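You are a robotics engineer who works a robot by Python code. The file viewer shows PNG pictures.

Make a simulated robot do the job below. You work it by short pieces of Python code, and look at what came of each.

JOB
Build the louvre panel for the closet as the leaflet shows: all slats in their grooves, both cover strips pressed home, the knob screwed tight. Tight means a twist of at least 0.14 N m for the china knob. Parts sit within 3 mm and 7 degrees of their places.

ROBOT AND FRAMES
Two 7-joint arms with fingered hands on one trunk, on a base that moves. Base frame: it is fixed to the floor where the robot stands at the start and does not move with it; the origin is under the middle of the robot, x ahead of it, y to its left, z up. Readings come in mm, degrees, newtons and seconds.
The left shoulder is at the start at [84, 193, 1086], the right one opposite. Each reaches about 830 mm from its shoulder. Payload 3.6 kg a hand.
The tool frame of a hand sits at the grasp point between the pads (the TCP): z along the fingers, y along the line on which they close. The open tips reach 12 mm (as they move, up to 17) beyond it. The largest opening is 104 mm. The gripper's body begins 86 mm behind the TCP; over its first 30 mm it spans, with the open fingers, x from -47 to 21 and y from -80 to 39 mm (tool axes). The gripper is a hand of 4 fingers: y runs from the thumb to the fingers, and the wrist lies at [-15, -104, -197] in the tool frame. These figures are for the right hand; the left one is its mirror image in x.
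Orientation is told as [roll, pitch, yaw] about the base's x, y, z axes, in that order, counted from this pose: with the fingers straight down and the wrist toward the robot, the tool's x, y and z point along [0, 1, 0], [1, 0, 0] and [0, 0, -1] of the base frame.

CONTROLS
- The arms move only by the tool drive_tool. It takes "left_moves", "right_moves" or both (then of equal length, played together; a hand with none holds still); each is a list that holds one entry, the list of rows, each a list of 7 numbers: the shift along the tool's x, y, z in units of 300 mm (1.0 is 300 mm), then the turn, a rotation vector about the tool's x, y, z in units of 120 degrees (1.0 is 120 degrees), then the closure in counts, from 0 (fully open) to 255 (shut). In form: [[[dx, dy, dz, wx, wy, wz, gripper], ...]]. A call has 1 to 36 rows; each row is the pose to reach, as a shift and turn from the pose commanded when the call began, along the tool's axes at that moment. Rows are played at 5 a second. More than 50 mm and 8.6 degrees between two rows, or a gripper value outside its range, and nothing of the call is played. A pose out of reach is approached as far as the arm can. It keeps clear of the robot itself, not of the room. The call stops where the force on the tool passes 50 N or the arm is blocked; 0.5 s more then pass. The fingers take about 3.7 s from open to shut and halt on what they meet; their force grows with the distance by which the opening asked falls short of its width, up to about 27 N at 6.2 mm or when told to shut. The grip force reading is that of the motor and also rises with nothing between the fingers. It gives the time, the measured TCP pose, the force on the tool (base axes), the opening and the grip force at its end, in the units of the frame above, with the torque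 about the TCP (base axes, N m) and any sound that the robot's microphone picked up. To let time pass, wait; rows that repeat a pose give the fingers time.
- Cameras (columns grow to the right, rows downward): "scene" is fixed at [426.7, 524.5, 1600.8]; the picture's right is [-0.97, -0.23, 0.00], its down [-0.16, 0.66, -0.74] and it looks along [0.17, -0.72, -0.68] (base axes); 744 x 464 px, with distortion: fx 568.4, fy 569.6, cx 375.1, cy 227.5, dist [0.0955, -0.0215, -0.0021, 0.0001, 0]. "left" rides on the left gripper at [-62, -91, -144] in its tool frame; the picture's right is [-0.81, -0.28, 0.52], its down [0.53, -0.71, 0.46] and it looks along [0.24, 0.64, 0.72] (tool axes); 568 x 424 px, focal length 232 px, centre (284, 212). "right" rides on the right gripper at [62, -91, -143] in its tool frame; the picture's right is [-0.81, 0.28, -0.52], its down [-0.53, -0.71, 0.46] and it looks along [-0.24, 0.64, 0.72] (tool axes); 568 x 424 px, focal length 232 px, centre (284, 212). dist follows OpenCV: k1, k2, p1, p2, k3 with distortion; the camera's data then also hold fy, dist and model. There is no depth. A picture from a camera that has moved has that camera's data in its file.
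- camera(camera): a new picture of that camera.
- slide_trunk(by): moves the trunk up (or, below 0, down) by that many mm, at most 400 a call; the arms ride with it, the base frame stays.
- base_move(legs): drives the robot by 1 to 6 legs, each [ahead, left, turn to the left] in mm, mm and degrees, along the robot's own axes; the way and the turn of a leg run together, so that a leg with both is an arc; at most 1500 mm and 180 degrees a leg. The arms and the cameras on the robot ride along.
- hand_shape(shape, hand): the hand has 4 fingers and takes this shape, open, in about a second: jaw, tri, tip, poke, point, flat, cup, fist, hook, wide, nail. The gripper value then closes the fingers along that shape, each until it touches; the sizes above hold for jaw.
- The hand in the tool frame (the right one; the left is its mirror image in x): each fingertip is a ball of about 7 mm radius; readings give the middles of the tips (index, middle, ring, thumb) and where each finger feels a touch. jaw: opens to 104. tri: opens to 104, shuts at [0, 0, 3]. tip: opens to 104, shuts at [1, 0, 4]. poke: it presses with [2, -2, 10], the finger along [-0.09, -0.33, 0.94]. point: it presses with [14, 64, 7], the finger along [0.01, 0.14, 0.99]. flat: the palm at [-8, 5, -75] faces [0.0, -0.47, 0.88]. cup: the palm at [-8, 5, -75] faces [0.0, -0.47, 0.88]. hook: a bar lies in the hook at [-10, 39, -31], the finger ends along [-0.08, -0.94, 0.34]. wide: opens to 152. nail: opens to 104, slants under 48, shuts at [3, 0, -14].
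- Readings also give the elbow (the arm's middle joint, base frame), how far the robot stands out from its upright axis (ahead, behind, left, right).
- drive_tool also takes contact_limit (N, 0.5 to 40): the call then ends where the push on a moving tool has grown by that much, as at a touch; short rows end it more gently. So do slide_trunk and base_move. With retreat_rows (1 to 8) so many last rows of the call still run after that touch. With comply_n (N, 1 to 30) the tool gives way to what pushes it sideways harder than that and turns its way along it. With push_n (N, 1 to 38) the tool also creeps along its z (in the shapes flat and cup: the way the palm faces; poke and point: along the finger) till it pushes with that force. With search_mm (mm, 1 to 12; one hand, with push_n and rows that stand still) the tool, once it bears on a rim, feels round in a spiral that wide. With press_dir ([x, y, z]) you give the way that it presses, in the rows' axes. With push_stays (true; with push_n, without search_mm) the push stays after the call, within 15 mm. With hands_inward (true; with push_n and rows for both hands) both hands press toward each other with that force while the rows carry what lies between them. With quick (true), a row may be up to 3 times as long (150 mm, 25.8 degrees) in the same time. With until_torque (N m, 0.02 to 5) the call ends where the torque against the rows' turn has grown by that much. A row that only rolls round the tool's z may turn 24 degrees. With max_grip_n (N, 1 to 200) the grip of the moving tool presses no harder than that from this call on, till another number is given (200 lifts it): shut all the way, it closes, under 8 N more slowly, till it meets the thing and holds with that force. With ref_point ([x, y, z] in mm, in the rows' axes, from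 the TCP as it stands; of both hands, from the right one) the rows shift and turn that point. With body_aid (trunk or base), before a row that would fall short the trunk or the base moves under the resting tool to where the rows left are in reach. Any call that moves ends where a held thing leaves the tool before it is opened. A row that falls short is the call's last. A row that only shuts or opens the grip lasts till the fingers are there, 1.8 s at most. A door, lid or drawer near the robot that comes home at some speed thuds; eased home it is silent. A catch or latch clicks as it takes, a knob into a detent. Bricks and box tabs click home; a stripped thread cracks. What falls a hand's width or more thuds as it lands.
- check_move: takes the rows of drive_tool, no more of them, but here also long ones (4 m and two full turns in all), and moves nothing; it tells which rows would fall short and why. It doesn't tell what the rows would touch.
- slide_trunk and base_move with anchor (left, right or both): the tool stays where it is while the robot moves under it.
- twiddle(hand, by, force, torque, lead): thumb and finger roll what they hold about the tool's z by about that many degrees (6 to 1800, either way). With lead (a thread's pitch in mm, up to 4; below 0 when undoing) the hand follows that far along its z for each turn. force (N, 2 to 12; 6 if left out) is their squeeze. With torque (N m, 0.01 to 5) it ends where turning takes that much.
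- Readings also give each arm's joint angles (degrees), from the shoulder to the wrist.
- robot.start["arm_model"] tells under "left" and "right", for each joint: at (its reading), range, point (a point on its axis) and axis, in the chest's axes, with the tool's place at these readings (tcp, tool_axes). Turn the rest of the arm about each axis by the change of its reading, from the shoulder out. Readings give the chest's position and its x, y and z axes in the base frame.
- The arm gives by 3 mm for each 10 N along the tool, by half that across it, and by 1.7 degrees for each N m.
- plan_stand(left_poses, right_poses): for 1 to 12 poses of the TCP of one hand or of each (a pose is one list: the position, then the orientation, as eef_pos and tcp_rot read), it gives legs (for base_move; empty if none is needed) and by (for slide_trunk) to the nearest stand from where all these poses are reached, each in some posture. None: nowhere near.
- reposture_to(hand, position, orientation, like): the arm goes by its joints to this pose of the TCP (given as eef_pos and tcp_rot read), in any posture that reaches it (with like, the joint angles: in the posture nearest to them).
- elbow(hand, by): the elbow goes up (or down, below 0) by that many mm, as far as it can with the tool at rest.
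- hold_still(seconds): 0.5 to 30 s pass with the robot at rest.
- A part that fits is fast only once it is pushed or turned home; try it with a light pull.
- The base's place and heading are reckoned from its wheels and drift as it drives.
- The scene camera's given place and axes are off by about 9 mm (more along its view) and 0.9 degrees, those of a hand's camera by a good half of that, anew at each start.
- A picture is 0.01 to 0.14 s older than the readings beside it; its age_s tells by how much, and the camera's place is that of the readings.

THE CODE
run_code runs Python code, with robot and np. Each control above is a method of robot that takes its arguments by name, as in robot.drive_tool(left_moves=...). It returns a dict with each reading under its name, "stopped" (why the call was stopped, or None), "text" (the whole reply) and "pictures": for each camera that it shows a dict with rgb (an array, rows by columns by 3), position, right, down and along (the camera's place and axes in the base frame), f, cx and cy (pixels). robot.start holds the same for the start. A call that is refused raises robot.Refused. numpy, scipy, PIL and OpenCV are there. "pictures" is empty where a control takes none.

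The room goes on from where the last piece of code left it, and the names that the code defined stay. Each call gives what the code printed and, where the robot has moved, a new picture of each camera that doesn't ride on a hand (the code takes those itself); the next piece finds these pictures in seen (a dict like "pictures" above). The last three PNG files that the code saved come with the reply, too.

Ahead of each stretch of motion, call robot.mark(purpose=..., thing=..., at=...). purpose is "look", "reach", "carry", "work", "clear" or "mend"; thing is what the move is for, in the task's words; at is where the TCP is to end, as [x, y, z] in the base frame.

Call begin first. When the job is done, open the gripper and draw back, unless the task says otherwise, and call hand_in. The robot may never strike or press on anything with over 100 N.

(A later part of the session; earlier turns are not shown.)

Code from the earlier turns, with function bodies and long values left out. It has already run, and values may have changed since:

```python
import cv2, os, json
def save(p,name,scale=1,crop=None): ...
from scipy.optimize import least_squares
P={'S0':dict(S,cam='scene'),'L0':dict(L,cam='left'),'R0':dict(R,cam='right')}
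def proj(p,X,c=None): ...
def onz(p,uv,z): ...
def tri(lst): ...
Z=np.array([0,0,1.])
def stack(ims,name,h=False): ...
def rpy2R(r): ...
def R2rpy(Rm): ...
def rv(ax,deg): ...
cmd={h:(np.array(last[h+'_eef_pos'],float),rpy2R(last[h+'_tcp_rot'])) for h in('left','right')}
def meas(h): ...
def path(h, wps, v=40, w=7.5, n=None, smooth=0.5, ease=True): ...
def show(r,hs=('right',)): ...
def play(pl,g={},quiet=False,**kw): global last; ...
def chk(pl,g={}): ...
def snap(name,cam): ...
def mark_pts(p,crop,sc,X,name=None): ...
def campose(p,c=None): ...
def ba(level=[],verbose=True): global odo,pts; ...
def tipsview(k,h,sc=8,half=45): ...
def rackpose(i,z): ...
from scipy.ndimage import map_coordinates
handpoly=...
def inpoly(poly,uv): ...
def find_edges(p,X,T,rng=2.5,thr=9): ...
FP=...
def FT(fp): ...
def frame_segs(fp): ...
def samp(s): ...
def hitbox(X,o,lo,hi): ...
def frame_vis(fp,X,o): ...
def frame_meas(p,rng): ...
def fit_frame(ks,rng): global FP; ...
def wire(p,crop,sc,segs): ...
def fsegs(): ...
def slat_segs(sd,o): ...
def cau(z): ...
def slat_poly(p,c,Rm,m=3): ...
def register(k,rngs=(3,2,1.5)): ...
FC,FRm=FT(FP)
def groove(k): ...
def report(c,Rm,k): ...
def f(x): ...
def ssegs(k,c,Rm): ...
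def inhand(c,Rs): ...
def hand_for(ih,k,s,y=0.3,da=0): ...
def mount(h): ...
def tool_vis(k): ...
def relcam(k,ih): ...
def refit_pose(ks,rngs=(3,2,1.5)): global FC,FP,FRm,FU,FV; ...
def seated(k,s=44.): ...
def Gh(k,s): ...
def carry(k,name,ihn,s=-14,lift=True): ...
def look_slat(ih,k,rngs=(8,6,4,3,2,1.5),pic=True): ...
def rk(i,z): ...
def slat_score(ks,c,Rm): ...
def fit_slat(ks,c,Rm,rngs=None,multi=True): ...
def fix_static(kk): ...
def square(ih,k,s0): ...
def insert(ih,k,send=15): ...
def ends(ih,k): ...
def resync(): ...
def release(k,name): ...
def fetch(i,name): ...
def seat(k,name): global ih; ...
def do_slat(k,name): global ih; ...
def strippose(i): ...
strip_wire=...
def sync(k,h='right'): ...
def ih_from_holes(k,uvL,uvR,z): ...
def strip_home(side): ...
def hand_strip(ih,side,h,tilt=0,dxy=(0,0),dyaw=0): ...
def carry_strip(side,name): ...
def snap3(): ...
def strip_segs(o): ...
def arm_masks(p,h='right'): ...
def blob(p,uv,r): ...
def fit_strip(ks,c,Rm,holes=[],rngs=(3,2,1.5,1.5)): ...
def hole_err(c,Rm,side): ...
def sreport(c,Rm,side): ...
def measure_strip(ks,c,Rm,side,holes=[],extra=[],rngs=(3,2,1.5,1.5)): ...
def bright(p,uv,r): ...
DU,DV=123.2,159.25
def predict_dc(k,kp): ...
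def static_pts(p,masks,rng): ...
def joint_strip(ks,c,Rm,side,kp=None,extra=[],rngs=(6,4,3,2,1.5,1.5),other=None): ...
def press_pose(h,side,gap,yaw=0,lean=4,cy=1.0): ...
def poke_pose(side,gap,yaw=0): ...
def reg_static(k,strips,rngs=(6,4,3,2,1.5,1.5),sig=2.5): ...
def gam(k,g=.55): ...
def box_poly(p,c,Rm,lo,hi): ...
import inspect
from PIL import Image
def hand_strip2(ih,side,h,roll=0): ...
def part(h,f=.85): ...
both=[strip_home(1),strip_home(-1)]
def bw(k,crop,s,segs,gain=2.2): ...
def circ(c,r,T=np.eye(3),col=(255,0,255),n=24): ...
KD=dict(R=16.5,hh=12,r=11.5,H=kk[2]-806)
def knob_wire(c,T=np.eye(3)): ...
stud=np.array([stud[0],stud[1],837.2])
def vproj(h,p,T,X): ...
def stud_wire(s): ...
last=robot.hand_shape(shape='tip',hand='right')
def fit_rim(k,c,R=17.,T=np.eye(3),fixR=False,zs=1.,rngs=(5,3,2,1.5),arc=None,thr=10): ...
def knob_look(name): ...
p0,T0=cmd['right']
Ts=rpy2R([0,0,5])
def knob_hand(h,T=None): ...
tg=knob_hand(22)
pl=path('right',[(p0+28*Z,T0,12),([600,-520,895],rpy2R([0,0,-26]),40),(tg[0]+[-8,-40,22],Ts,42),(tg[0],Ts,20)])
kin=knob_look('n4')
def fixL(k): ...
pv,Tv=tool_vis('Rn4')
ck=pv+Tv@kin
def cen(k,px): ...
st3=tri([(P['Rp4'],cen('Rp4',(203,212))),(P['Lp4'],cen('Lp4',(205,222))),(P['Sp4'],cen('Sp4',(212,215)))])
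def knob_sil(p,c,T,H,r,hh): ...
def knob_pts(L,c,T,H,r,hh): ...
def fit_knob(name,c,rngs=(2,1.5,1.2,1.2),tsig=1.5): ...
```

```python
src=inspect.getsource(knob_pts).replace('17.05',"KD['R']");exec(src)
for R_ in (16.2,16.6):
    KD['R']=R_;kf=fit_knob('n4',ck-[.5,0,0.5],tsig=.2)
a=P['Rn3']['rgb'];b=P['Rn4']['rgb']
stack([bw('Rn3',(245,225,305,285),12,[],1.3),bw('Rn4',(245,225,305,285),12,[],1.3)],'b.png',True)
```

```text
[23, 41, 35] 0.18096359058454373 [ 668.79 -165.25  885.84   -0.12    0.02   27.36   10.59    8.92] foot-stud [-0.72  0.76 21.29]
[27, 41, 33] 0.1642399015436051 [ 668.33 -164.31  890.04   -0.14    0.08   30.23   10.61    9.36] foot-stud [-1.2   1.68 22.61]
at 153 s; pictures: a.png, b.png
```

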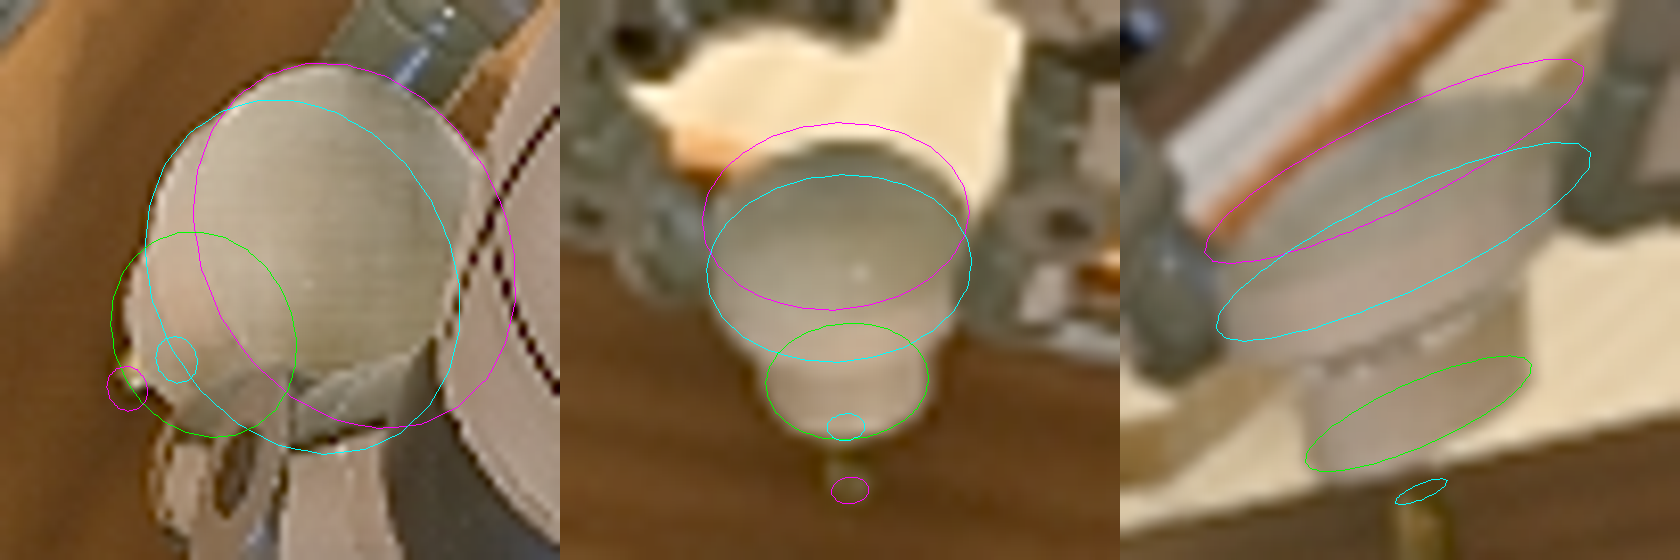

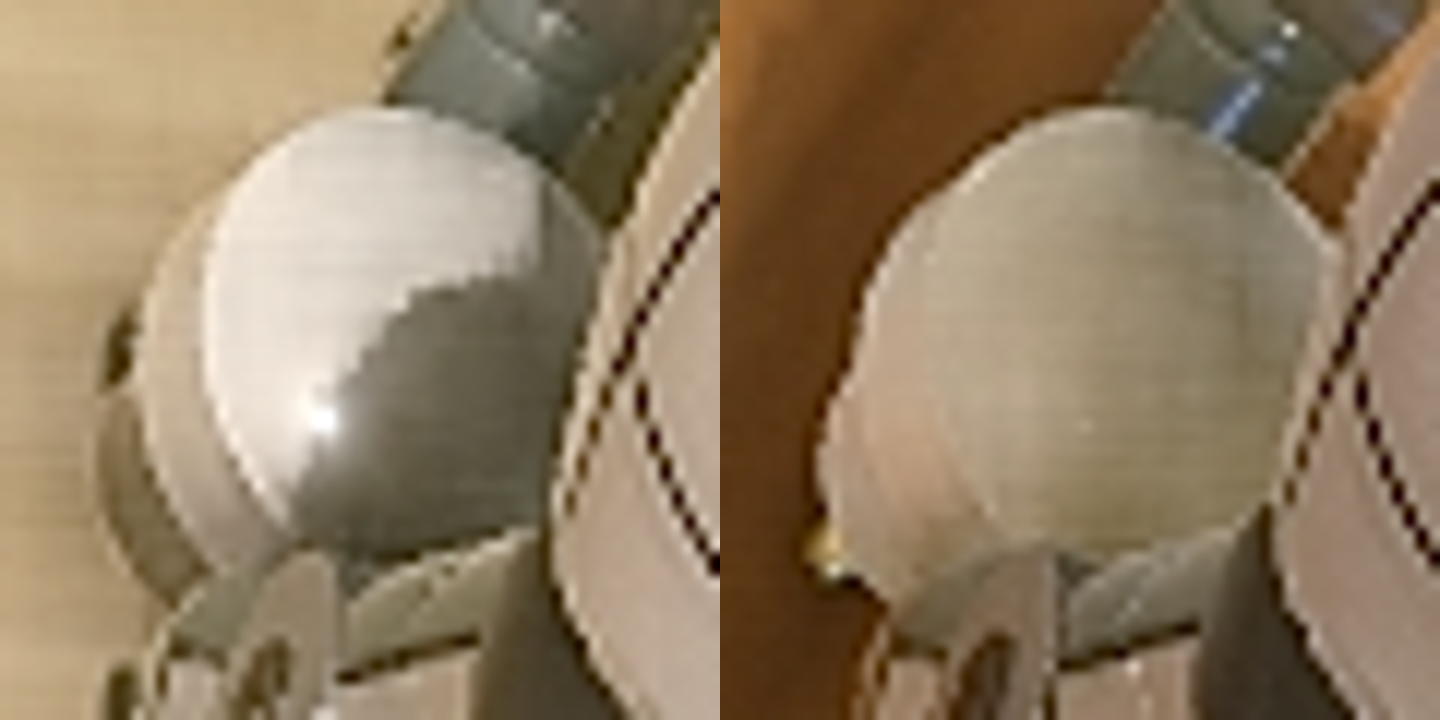

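```python
KD.update(R=16.6,r=11,H=27)
p0,T0=cmd['right'];T1=rv([1,0,0],.3)@T0;z_n4=meas('right')[0][2]
play({'right':[(p0+[-.3,0,-d],T1) for d in (3,6,8,9.5,11,12.5,14,15.5,17,18.5)]},contact_limit=3)
def look2(name):
    snap('R'+name,'right');snap('S'+name,'scene');snap('L'+name,'left');fix_static('S'+name);fixL('L'+name)
    print(reg_static('R'+name,both),'vis',tool_vis('R'+name)[0],'tips',last['right_fingertips'])
    ims=[]
    for k,rr in(('R',40),('S',26),('L',30)):
        uv=proj(P[k+name],stud+22*Z).astype(int);ims.append(bw(k+name,(uv[0]-rr,uv[1]-rr,uv[0]+rr,uv[1]+rr),280/rr,circ(stud,11,col=(0,255,0)),1.5))
    stack(ims,'a.png',True)
look2('n5')
```

```text
t 154.8 stopped: None
right pos [669.6, -166.2, 866.4] rot [0.3, 0.2, 4.9] F [0.1, 0.8, 0.3] T [0.01, 0.06, 0.01] w 29.0 7.8 | meas-cmd [ 0.19 -0.19  0.76] [-0.02  0.23 -0.1 ]
  > right_touch: [[-0.2, 16.4, 3.9], -, -, [0.3, -17.8, 3.2]]
  > right joints allow a turn about the tool's z of: [140.0, -200.0]
(87, np.float64(0.09), array([ 1.84,  0.16,  0.28,  0.04,  0.14, -0.15])) vis [ 670.54 -165.86  867.7 ] tips [[0.0, 19.9, 3.9], [-9.2, -2.8, -57.6], [-24.5, -3.6, -64.5], [-0.2, -22.9, 3.0]]
at 155 s; pictures: scene, a.png
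```

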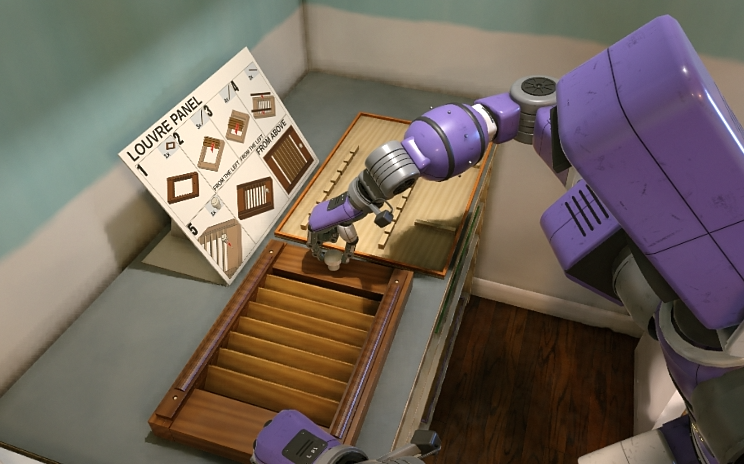

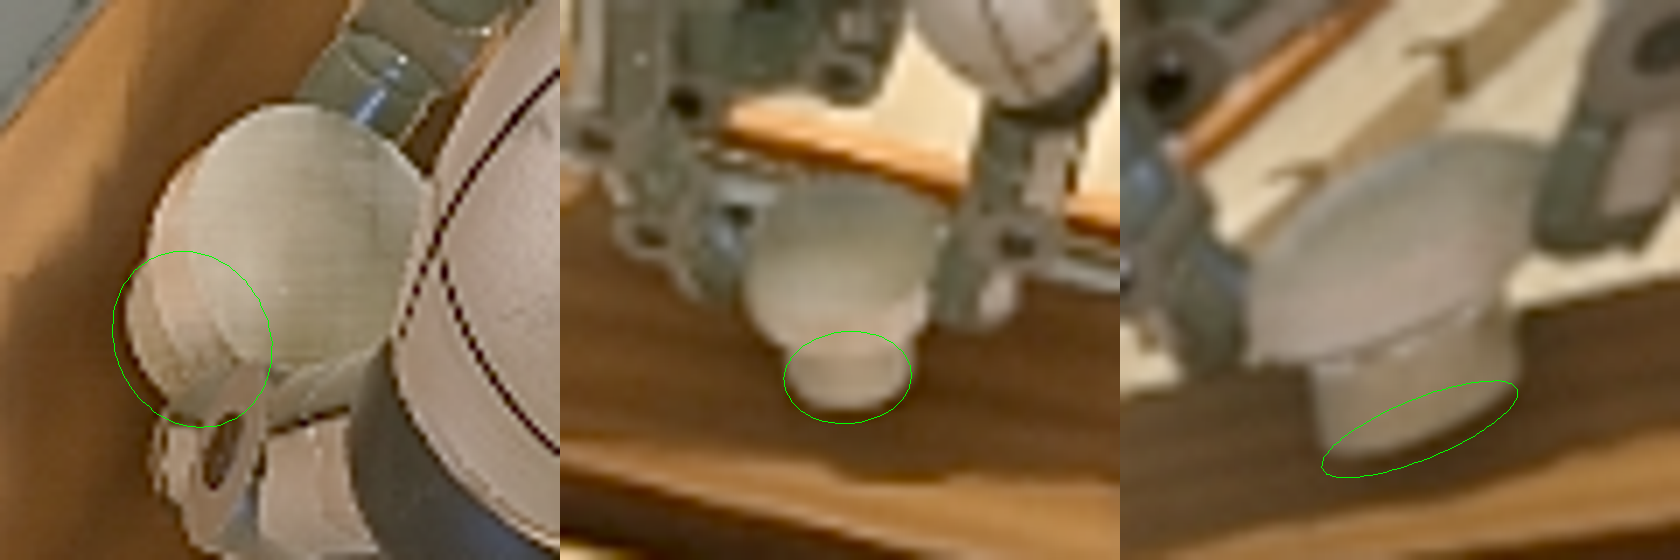

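```python
robot.mark(purpose='work',thing='china knob',at=[float(stud[0]),float(stud[1]),863.])
play({'right':[cmd['right']]*4},push_n=3)
look2('n6')
```

```text
t 155.8 stopped: None
right pos [669.3, -166.0, 866.0] rot [0.3, 0.2, 4.9] F [-0.3, 0.2, 2.5] T [-0.02, 0.0, 0.02] w 29.8 8.2 | meas-cmd [0. 0. 0.] [0. 0. 0.]
  > left_mean force: [0.01, 0.21, -0.06]
  > right_mean force: [-0.67, 0.29, 2.13]
  > right_touch: [[0.1, 15.2, 4.3], -, -, [-0.1, -16.3, 2.9]]
  > right joints allow a turn about the tool's z of: [140.0, -200.0]
(87, np.float64(0.1), array([ 1.69,  0.29,  0.34,  0.05,  0.19, -0.14])) vis [ 670.19 -165.64  867.27] tips [[0.1, 21.0, 3.3], [-9.2, -2.8, -57.6], [-24.5, -3.6, -64.5], [-0.2, -22.9, 3.0]]
at 156 s; pictures: scene, a.png
```

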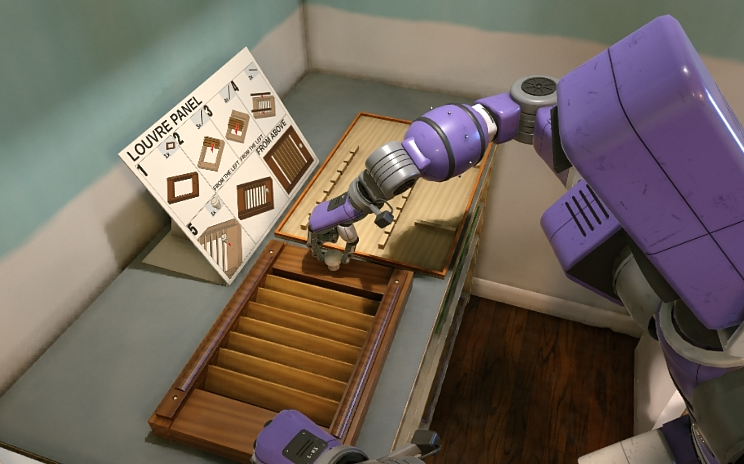

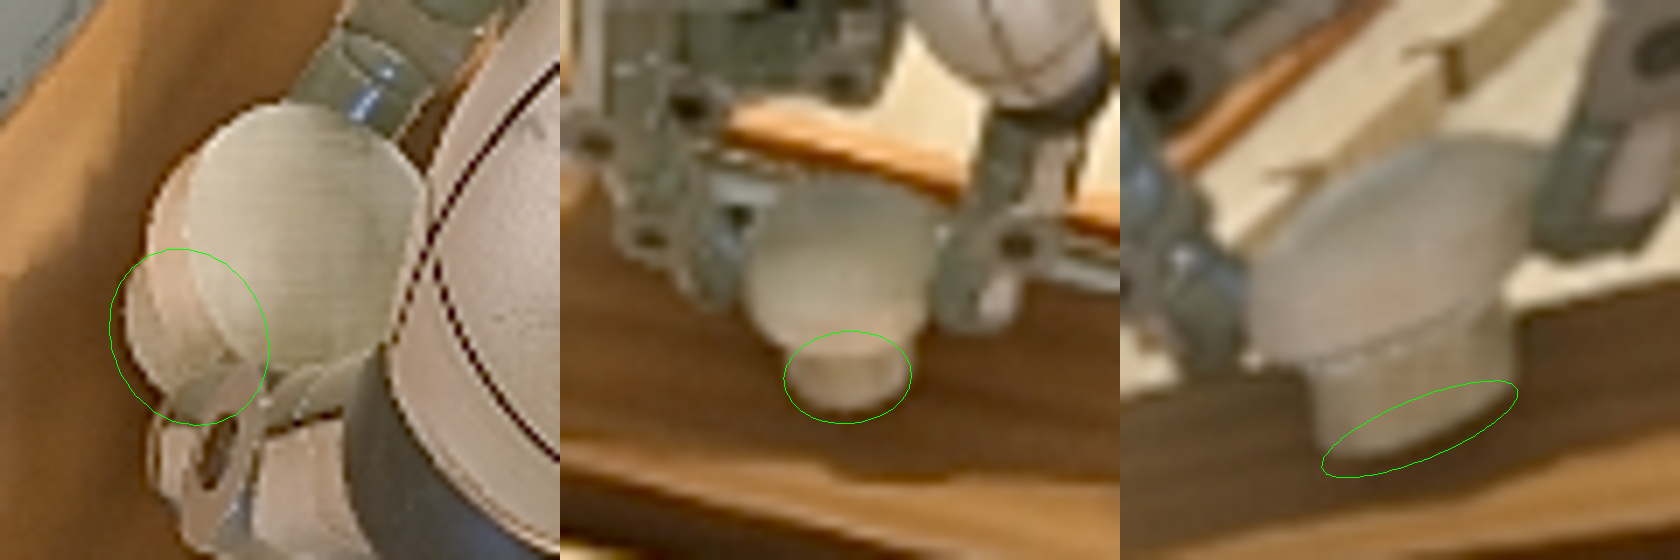

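```python
last=robot.twiddle(hand='right',by=180,force=6,torque=0.18,lead=1.0);show(last)
look2('n7')
def shiftL(a,b,crop=(478,38,516,72)):
    A=P[a]['rgb'].astype(np.float32).mean(2);B=P[b]['rgb'].astype(np.float32).mean(2)
    # foot's lower edge along the stud axis
    out=[]
    for I,k in((A,a),(B,b)):
        v=campose(P[k])[0]-stud;v[2]=0;v/=np.linalg.norm(v);hs=np.arange(-4,8,.05);pr=0
        for an in range(-40,41,10):
            uv=proj(P[k],stud+rv(Z,an)@v*10.8+hs[:,None]*Z)-.5;pr=pr+map_coordinates(I,[uv[:,1],uv[:,0]],order=3)
        gr=np.gradient(pr);w=np.clip(gr-.5*gr.max(),0,None);out.append(round(float((w*hs).sum()/w.sum()),2))
    return out
print(shiftL('Ln6','Ln7'),shiftL('Sn6','Sn7'))
```

```text
t 168.6 stopped: None
right pos [669.9, -166.2, 865.1] rot [0.3, 0.2, 4.9] F [0.0, 0.2, -0.1] T [0.01, 0.02, 0.02] w 30.0 0.1 | meas-cmd [ 0.6 -0.2 -0.9] [0. 0. 0.]
  > fingers rolled: 182.0
  > strokes: 6
(94, np.float64(0.13), array([ 0.65, -1.23,  1.  ,  0.02,  0.2 , -0.12])) vis [ 670.73 -166.21  865.67] tips [[8.9, 22.9, 4.8], [-9.1, -2.5, -51.3], [-24.9, -5.0, -58.7], [-10.0, -24.4, 3.4]]
[3.29, 2.81] [3.45, 3.1]
at 169 s; pictures: scene, a.png
```

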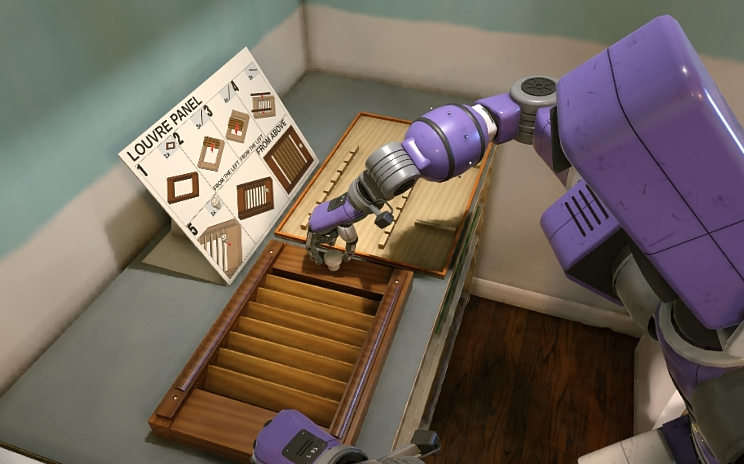

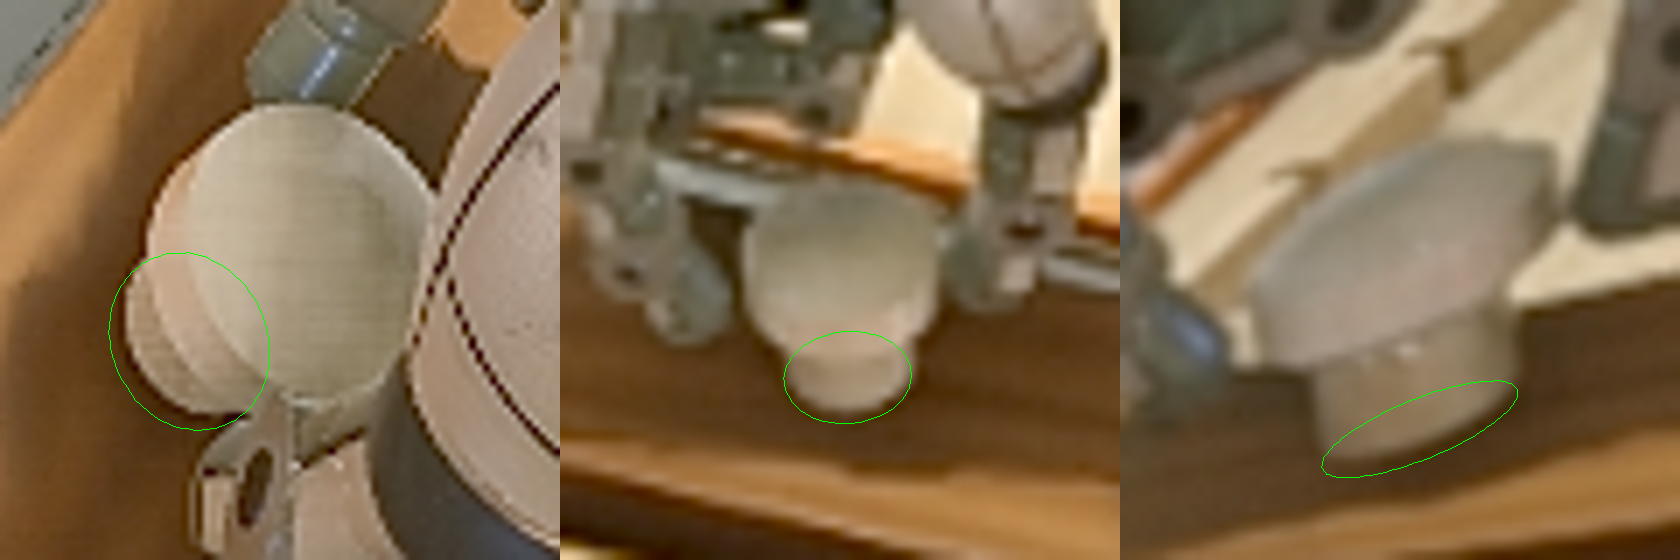

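```python
last=robot.twiddle(hand='right',by=1260,force=7,torque=0.19,lead=0.9);show(last)
look2('n8')
print(shiftL('Ln7','Ln8'),shiftL('Sn7','Sn8'))
```

```text
t 231.8 stopped: the grip shut on nothing
right pos [655.1, -166.2, 863.0] rot [-0.2, -0.1, -91.3] F [-3.8, -1.2, -0.2] T [0.03, 0.03, -0.01] w 5.7 8.8 | meas-cmd [-14.2  -0.2  -3. ] [ -0.64   0.14 -96.2 ]
  > left_mean force: [0.0, 0.07, 0.01]
  > right_mean force: [-3.03, -0.7, 0.17]
  > fingers rolled: 949.0
  > strokes: 25
(14, np.float64(0.34), array([-1.67,  1.04,  2.42, -0.19, -0.23, -0.12])) vis [ 655.69 -166.1   858.41] tips [[3.3, 2.3, 3.2], [-8.8, -3.2, -58.5], [-24.8, -4.5, -66.6], [0.2, -8.6, 0.9]]
[2.81, 0.23] [3.1, -2.97]
at 232 s; pictures: scene, a.png
```

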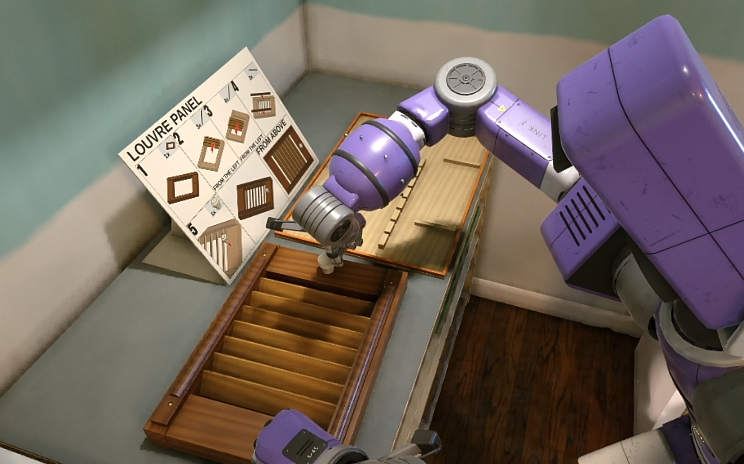

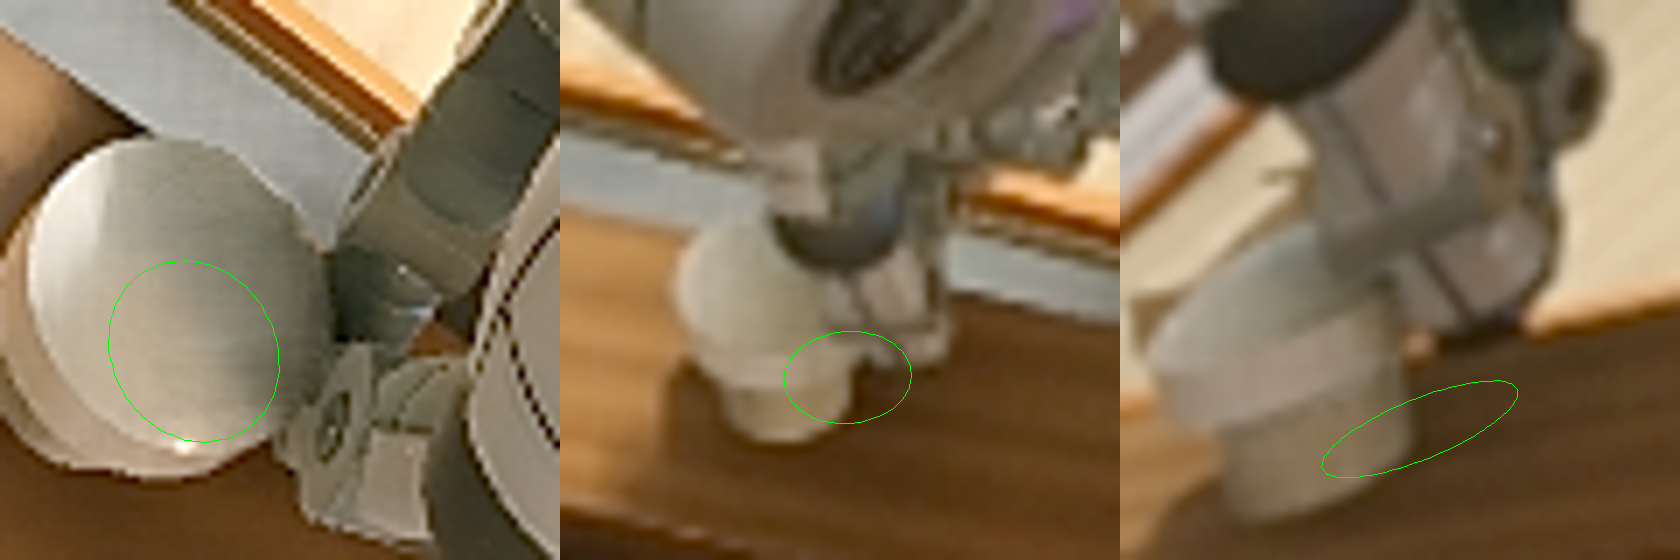

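```python
print(last['text'])
a=P['Sn7']['rgb'];b=P['Sn8']['rgb']
im=np.dstack([a[...,1],b[...,1],b[...,1]])[30:464,100:520]
Image.fromarray(np.clip(im.astype(float)*1.3,0,255).astype(np.uint8)).resize((420*3,434*3),Image.BICUBIC).save('a.png')
stack([wire(P['Rn8'],(0,0,568,424),1.6,[]),wire(P['Ln8'],(0,0,568,424),1.6,[])],'b.png',True)
print(FP)
```

```text
time: 231.8
left_eef_pos: [602.9, 234.8, 929.0]
left_tcp_rot: [-0.4, -18.4, -24.7]
left_contact_force: [-0.5, 0.5, 0.2]
left_mean force: [0.0, 0.07, 0.01]
left_wrist_torque: [-0.01, 0.04, 0.01]
left_width: 0.2
left_finger_force: 0.1
left_shape: poke
left_fingertips: [[-2.8, 0.4, 3.0], [8.7, -4.4, -47.1], [25.4, -7.0, -54.8], [-6.2, -2.8, -41.6]]
left_joint angles: [118.1, 42.4, -84.1, 113.0, 57.6, -45.0, 37.4]
left_elbow: [255.3, 522.8, 1063.1]
right_eef_pos: [655.1, -166.2, 863.0]
right_tcp_rot: [-0.2, -0.1, -91.3]
right_contact_force: [-3.8, -1.2, -0.2]
right_mean force: [-3.03, -0.7, 0.17]
right_wrist_torque: [0.03, 0.03, -0.01]
right_width: 5.7
right_finger_force: 8.8
right_shape: tip
right_fingertips: [[3.3, 2.3, 3.2], [-8.8, -3.2, -58.5], [-24.8, -4.5, -66.6], [0.2, -8.6, 0.9]]
right_joint angles: [-29.7, 123.8, 48.7, 100.9, 83.1, -101.9, 149.9]
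right_elbow: [472.5, -273.5, 1154.2]
trunk travel left (down, up): [-316.0, 220.0]
robot x, y, heading: [73.9, 45.1, 19.8]
stands out: [604.0, 281.0, 446.0, 517.0]
chest position: [137.8, 72.3, 1096.6]
chest axes: [[0.7843, 0.2852, -0.551], [-0.3416, 0.9398, 0.0001], [0.5179, 0.1882, 0.8345]]
fingers rolled: 949.0
strokes: 25
stopped: the grip shut on nothing
[683.3   -1.35 839.22  -4.79  38.93 144.08 198.99 110.09 131.78 120.11 -14.46  33.83   8.59  39.55   2.  ]
at 232 s; pictures: a.png, b.png
```

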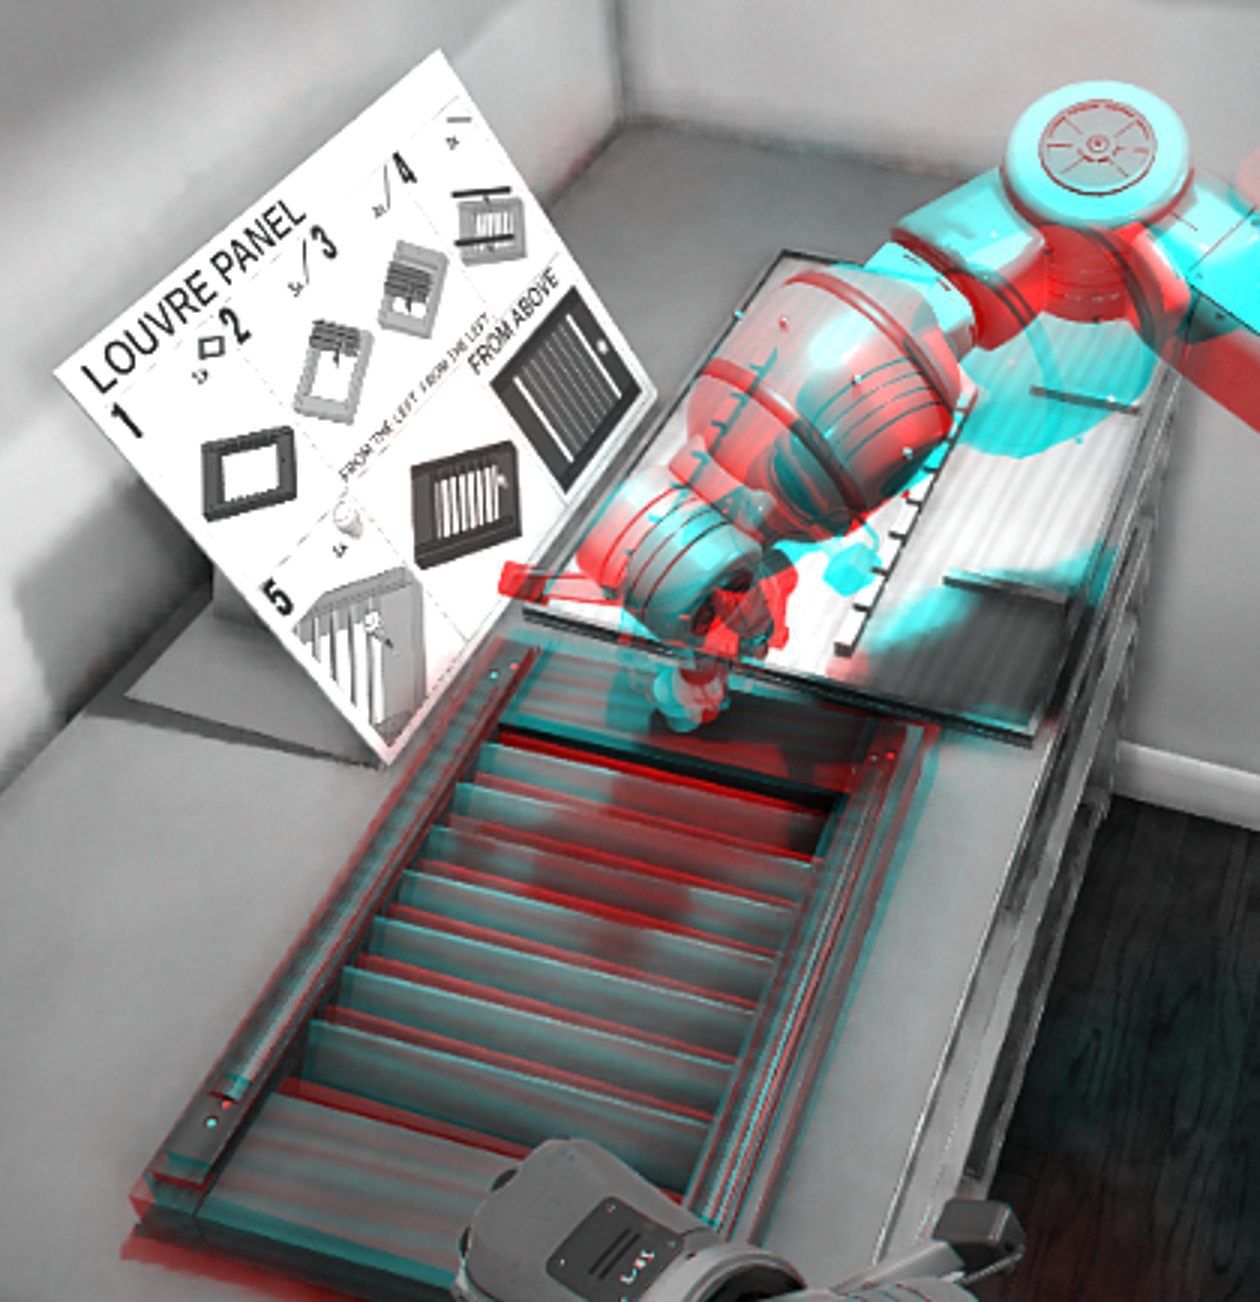

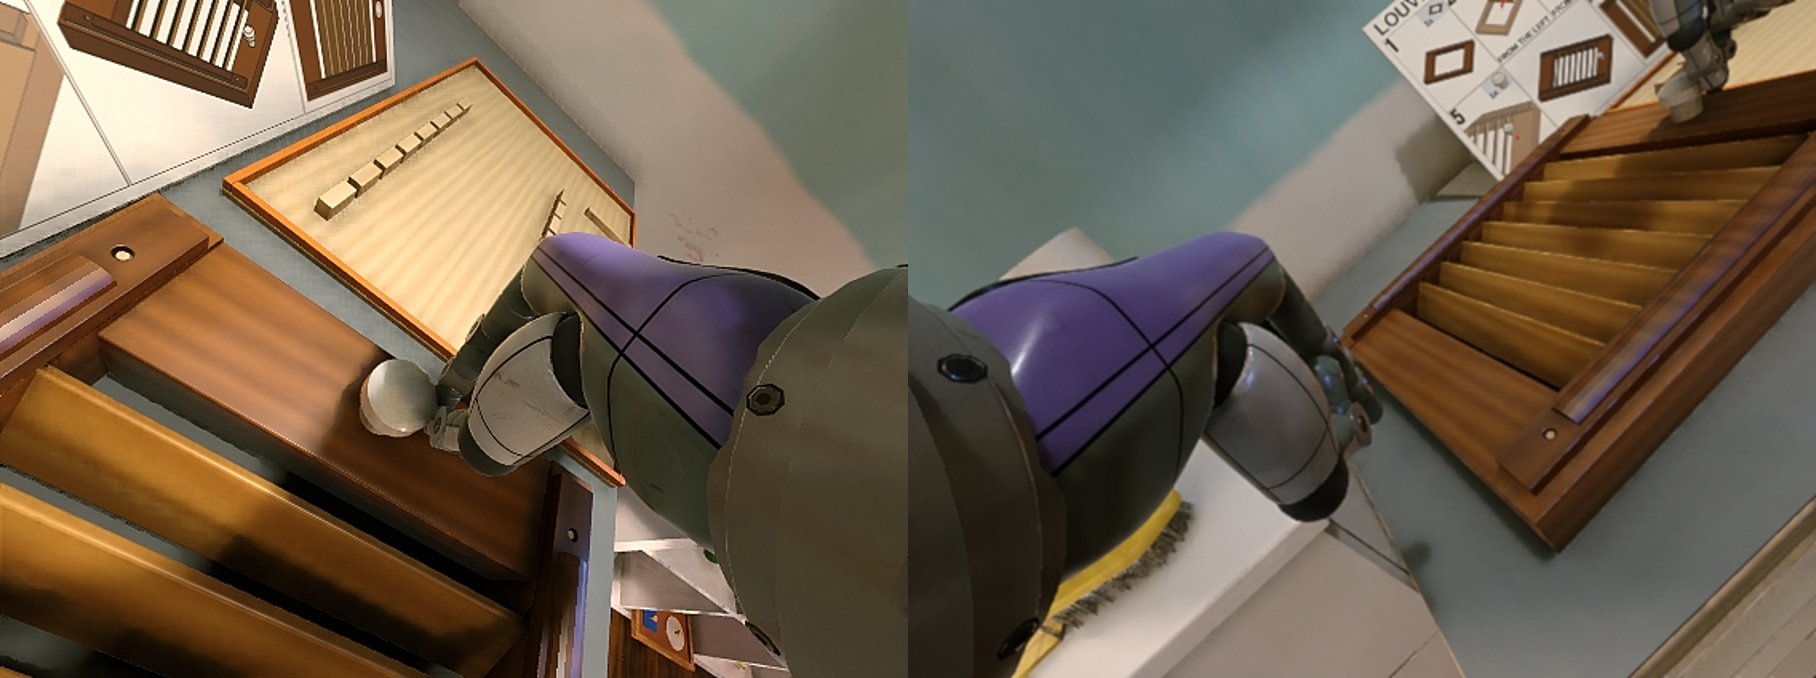

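```python
FP_old=FP.copy();stud_old=stud.copy()
def bcen(k,uv,r=4):
    I=P[k]['rgb'].astype(float)[...,1:].mean(2);u,v=np.round(uv).astype(int)
    W=cv2.GaussianBlur(I,(0,0),1)[v-r:v+r+1,u-r:u+r+1];j,i=np.unravel_index(W.argmax(),W.shape);u+=i-r;v+=j-r
    q=2 if k[0]=='S' else 4
    W=I[v-q:v+q+1,u-q:u+q+1];w=np.clip(W-(W.max()+np.median(W))/2,0,None);yy,xx=np.mgrid[-q:q+1,-q:q+1]
    return np.array([u+(w*xx).sum()/w.sum()+.5,v+(w*yy).sum()/w.sum()+.5])
def dowel(side,e):gg,GG=strip_home(side);return gg+GG[:,0]*e*DV-.8*Z
def frame_shift(a,b,guess=(0,0,0),lst=(('S',1,1),('S',1,-1),('S',-1,-1),('L',-1,1))):
    A=[];B=[]
    for cam,side,e in lst:
        d=dowel(side,e);A.append(onz(P[cam+a],bcen(cam+a,proj(P[cam+a],d),2),d[2]));B.append(onz(P[cam+b],bcen(cam+b,proj(P[cam+b],d+guess),3),d[2]));print(cam,side,e,(A[-1]-d)[:2],(B[-1]-A[-1])[:2])
    A=np.array(A);B=np.array(B);s=least_squares(lambda x:(((A-FC)@rv(Z,x[2]).T+FC+[x[0],x[1],0])-B)[:,:2].ravel(),[0,0,0.]);print('shift',s.x,'res',np.abs(s.fun).max());return s.x
dx=frame_shift('n7','n8',(10,9,0))
FP[[0,1,3]]+=dx;FC,FRm=FT(FP);FU,FV=FRm[:,0],FRm[:,1];both=[strip_home(1),strip_home(-1)]
stud=FC-165.3*FV;stud[2]=837.2;print(FP[:4],stud)
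P['Rn8']['dc']=np.zeros(6);print(reg_static('Rn8',both),tool_vis('Rn8')[0])
print('gap',shiftL('Ln8','Sn8'))
ims=[]
for k,rr in(('R',40),('S',26),('L',30)):
    uv=proj(P[k+'n8'],stud+22*Z).astype(int);ims.append(bw(k+'n8',(uv[0]-rr,uv[1]-rr,uv[0]+rr,uv[1]+rr),280/rr,circ(stud,11,col=(0,255,0))+circ(stud+26.5*Z,16.8),1.5))
stack(ims,'a.png',True)
wire(P['Rn8'],(0,0,568,424),2.5,fsegs()[:9]+fsegs()[51:60]+strip_wire(*both[0])+strip_wire(*both[1])).save('b.png')
```

```text
S 1 1 [ 0.43 -0.33] [ 1.75 10.6 ]
S 1 -1 [-0.39 -0.2 ] [ 9.42 10.22]
S -1 -1 [-0.33 -0.49] [ 3.57 17.75]
L -1 1 [0.36 0.11] [13.69  3.92]
shift [ 7.11 10.62 -0.27] res 7.21485228050625
[690.41   9.28 839.22  -5.06] [ 675.83 -155.38  837.2 ]
(34, np.float64(0.48), array([ 1.47,  1.99, -1.57, -0.39,  0.27,  0.3 ])) [ 652.32 -163.44  862.98]
gap [2.19, 5.06]
at 232 s; pictures: a.png, b.png
```

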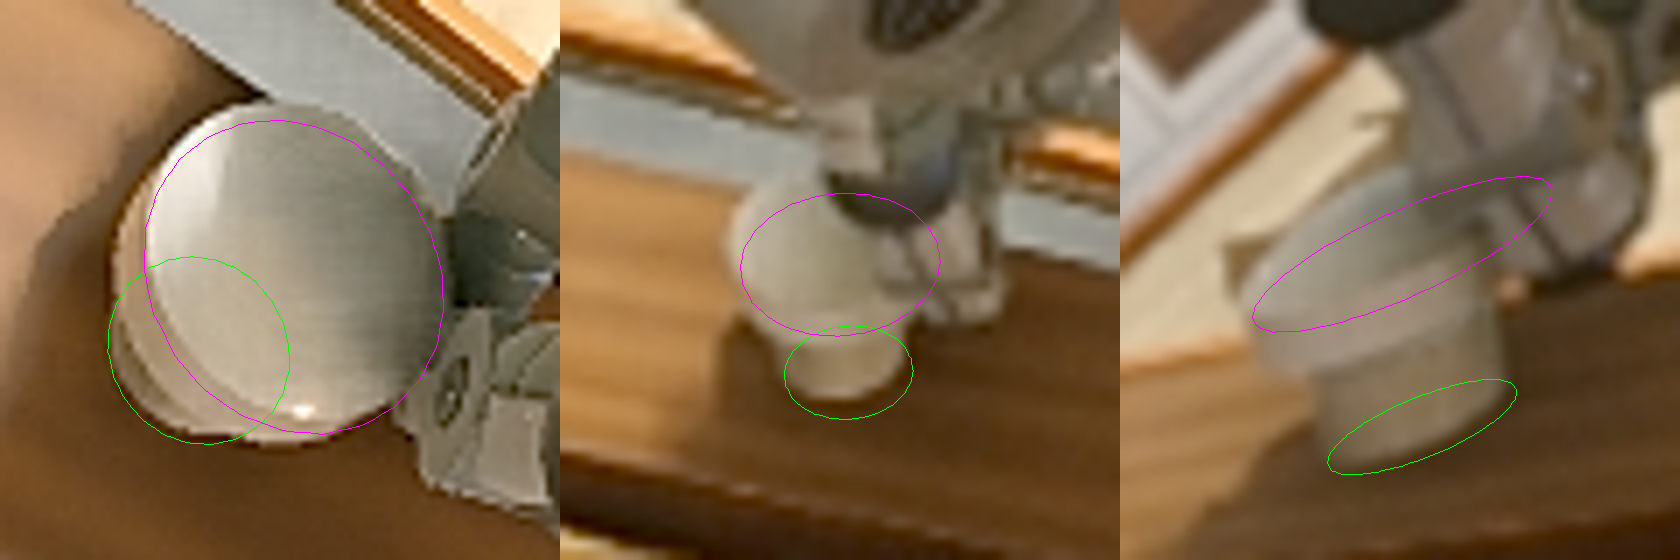

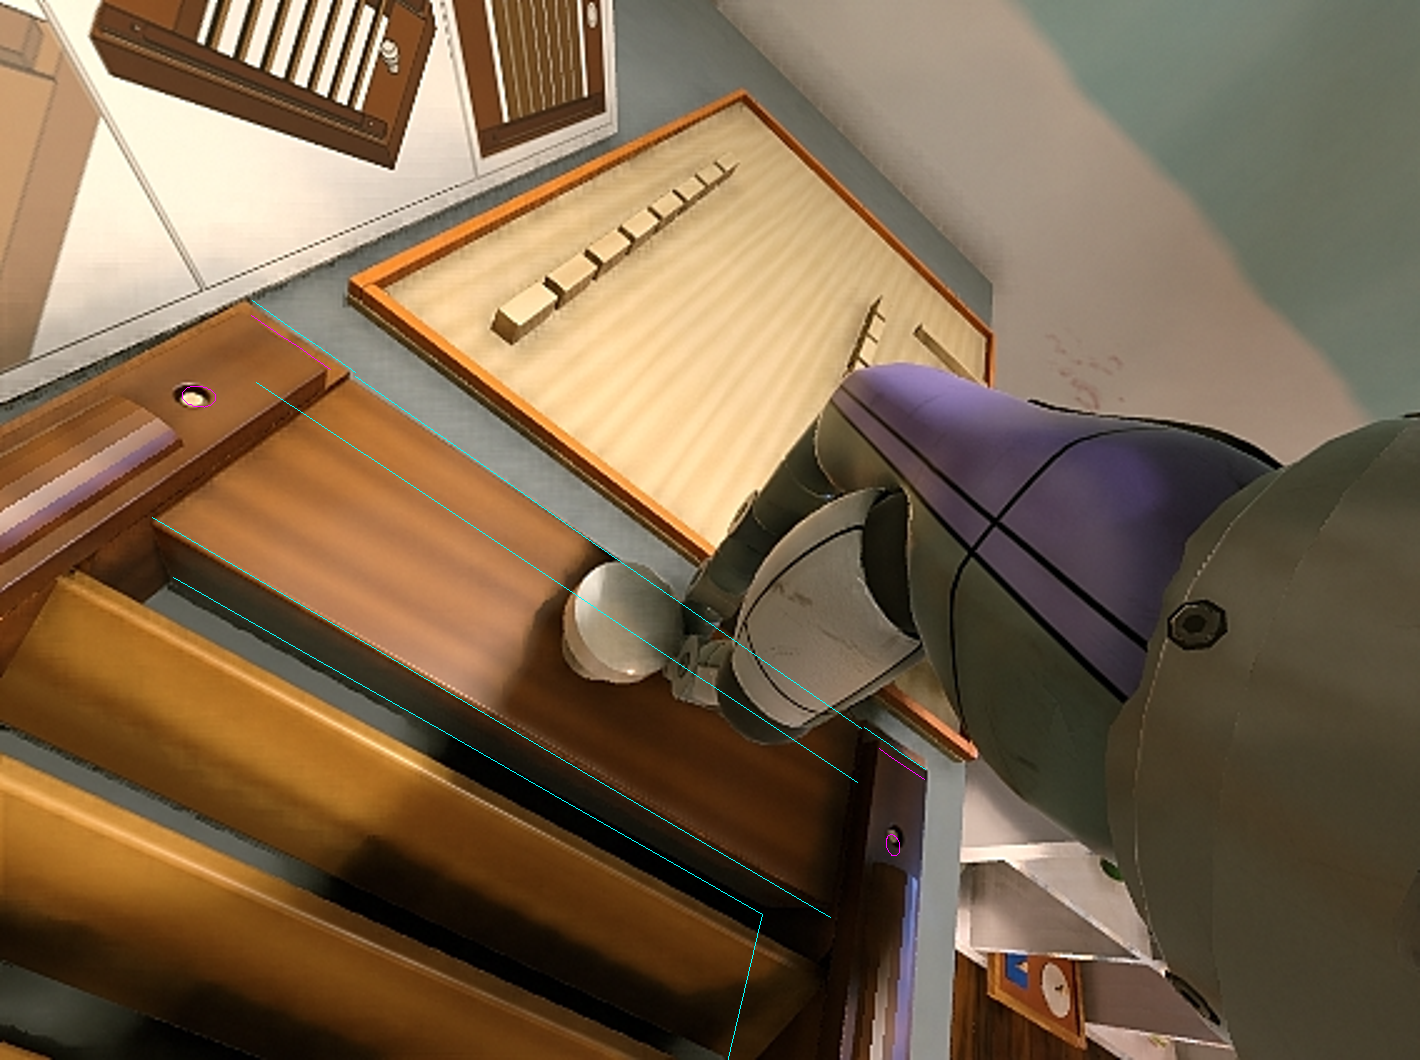

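```python
def setframe(F):
    global FP,FC,FRm,FU,FV,both,stud
    FP=F.copy();FC,FRm=FT(FP);FU,FV=FRm[:,0],FRm[:,1];both=[strip_home(1),strip_home(-1)];stud=FC-165.3*FV;stud[2]=837.2
def frame_shift(a,b,guess=(0,0,0),lst=(('S',1,1),('S',1,-1),('S',-1,-1),('L',-1,1))):
    A=[];B=[];mv=lambda X,x:(X-FC)@rv(Z,x[2]).T+FC+[x[0],x[1],0]
    for cam,side,e in lst:
        d=dowel(side,e);A.append(onz(P[cam+a],bcen(cam+a,proj(P[cam+a],d),2),d[2]));B.append(onz(P[cam+b],bcen(cam+b,proj(P[cam+b],mv(d,guess)),3),d[2]));print(cam,side,e,(A[-1]-d)[:2],(B[-1]-A[-1])[:2])
    A=np.array(A);B=np.array(B);s=least_squares(lambda x:(mv(A,x)-B)[:,:2].ravel(),[0,0,0.]);print('shift',s.x,'res',np.abs(s.fun).max());return s.x
setframe(FP_old)
dx=frame_shift('n7','n8',(5.3,7.4,1.38))
F=FP.copy();F[[0,1,3]]+=dx;setframe(F);print(FP[:4],stud)
P['Rn8']['dc']=np.zeros(6);print(reg_static('Rn8',both),tool_vis('Rn8')[0])
print('gap',shiftL('Ln8','Sn8'))
ims=[]
for k,rr in(('R',40),('S',26),('L',30)):
    uv=proj(P[k+'n8'],stud+22*Z).astype(int);ims.append(bw(k+'n8',(uv[0]-rr,uv[1]-rr,uv[0]+rr,uv[1]+rr),280/rr,circ(stud,11,col=(0,255,0))+circ(stud+26.5*Z,16.8),1.5))
stack(ims,'a.png',True)
wire(P['Rn8'],(0,0,568,424),2.5,fsegs()[:9]+fsegs()[51:60]+strip_wire(*both[0])+strip_wire(*both[1])).save('b.png')
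```

```text
S 1 1 [ 0.43 -0.33] [ 1.75 10.59]
S 1 -1 [-0.39 -0.2 ] [ 9.42 10.22]
S -1 -1 [-0.33 -0.49] [9.2  3.63]
L -1 1 [0.36 0.11] [1.6  5.08]
shift [5.49 7.38 1.39] res 0.4829904038467987
[688.79   6.03 839.22  -3.4 ] [ 678.98 -158.97  837.2 ]
(46, np.float64(0.22), array([ 0.6 ,  0.34, -1.24,  0.13,  0.1 , -0.07])) [ 654.8  -165.92  863.38]
gap [0.04, 0.3]
at 232 s; pictures: a.png, b.png
```

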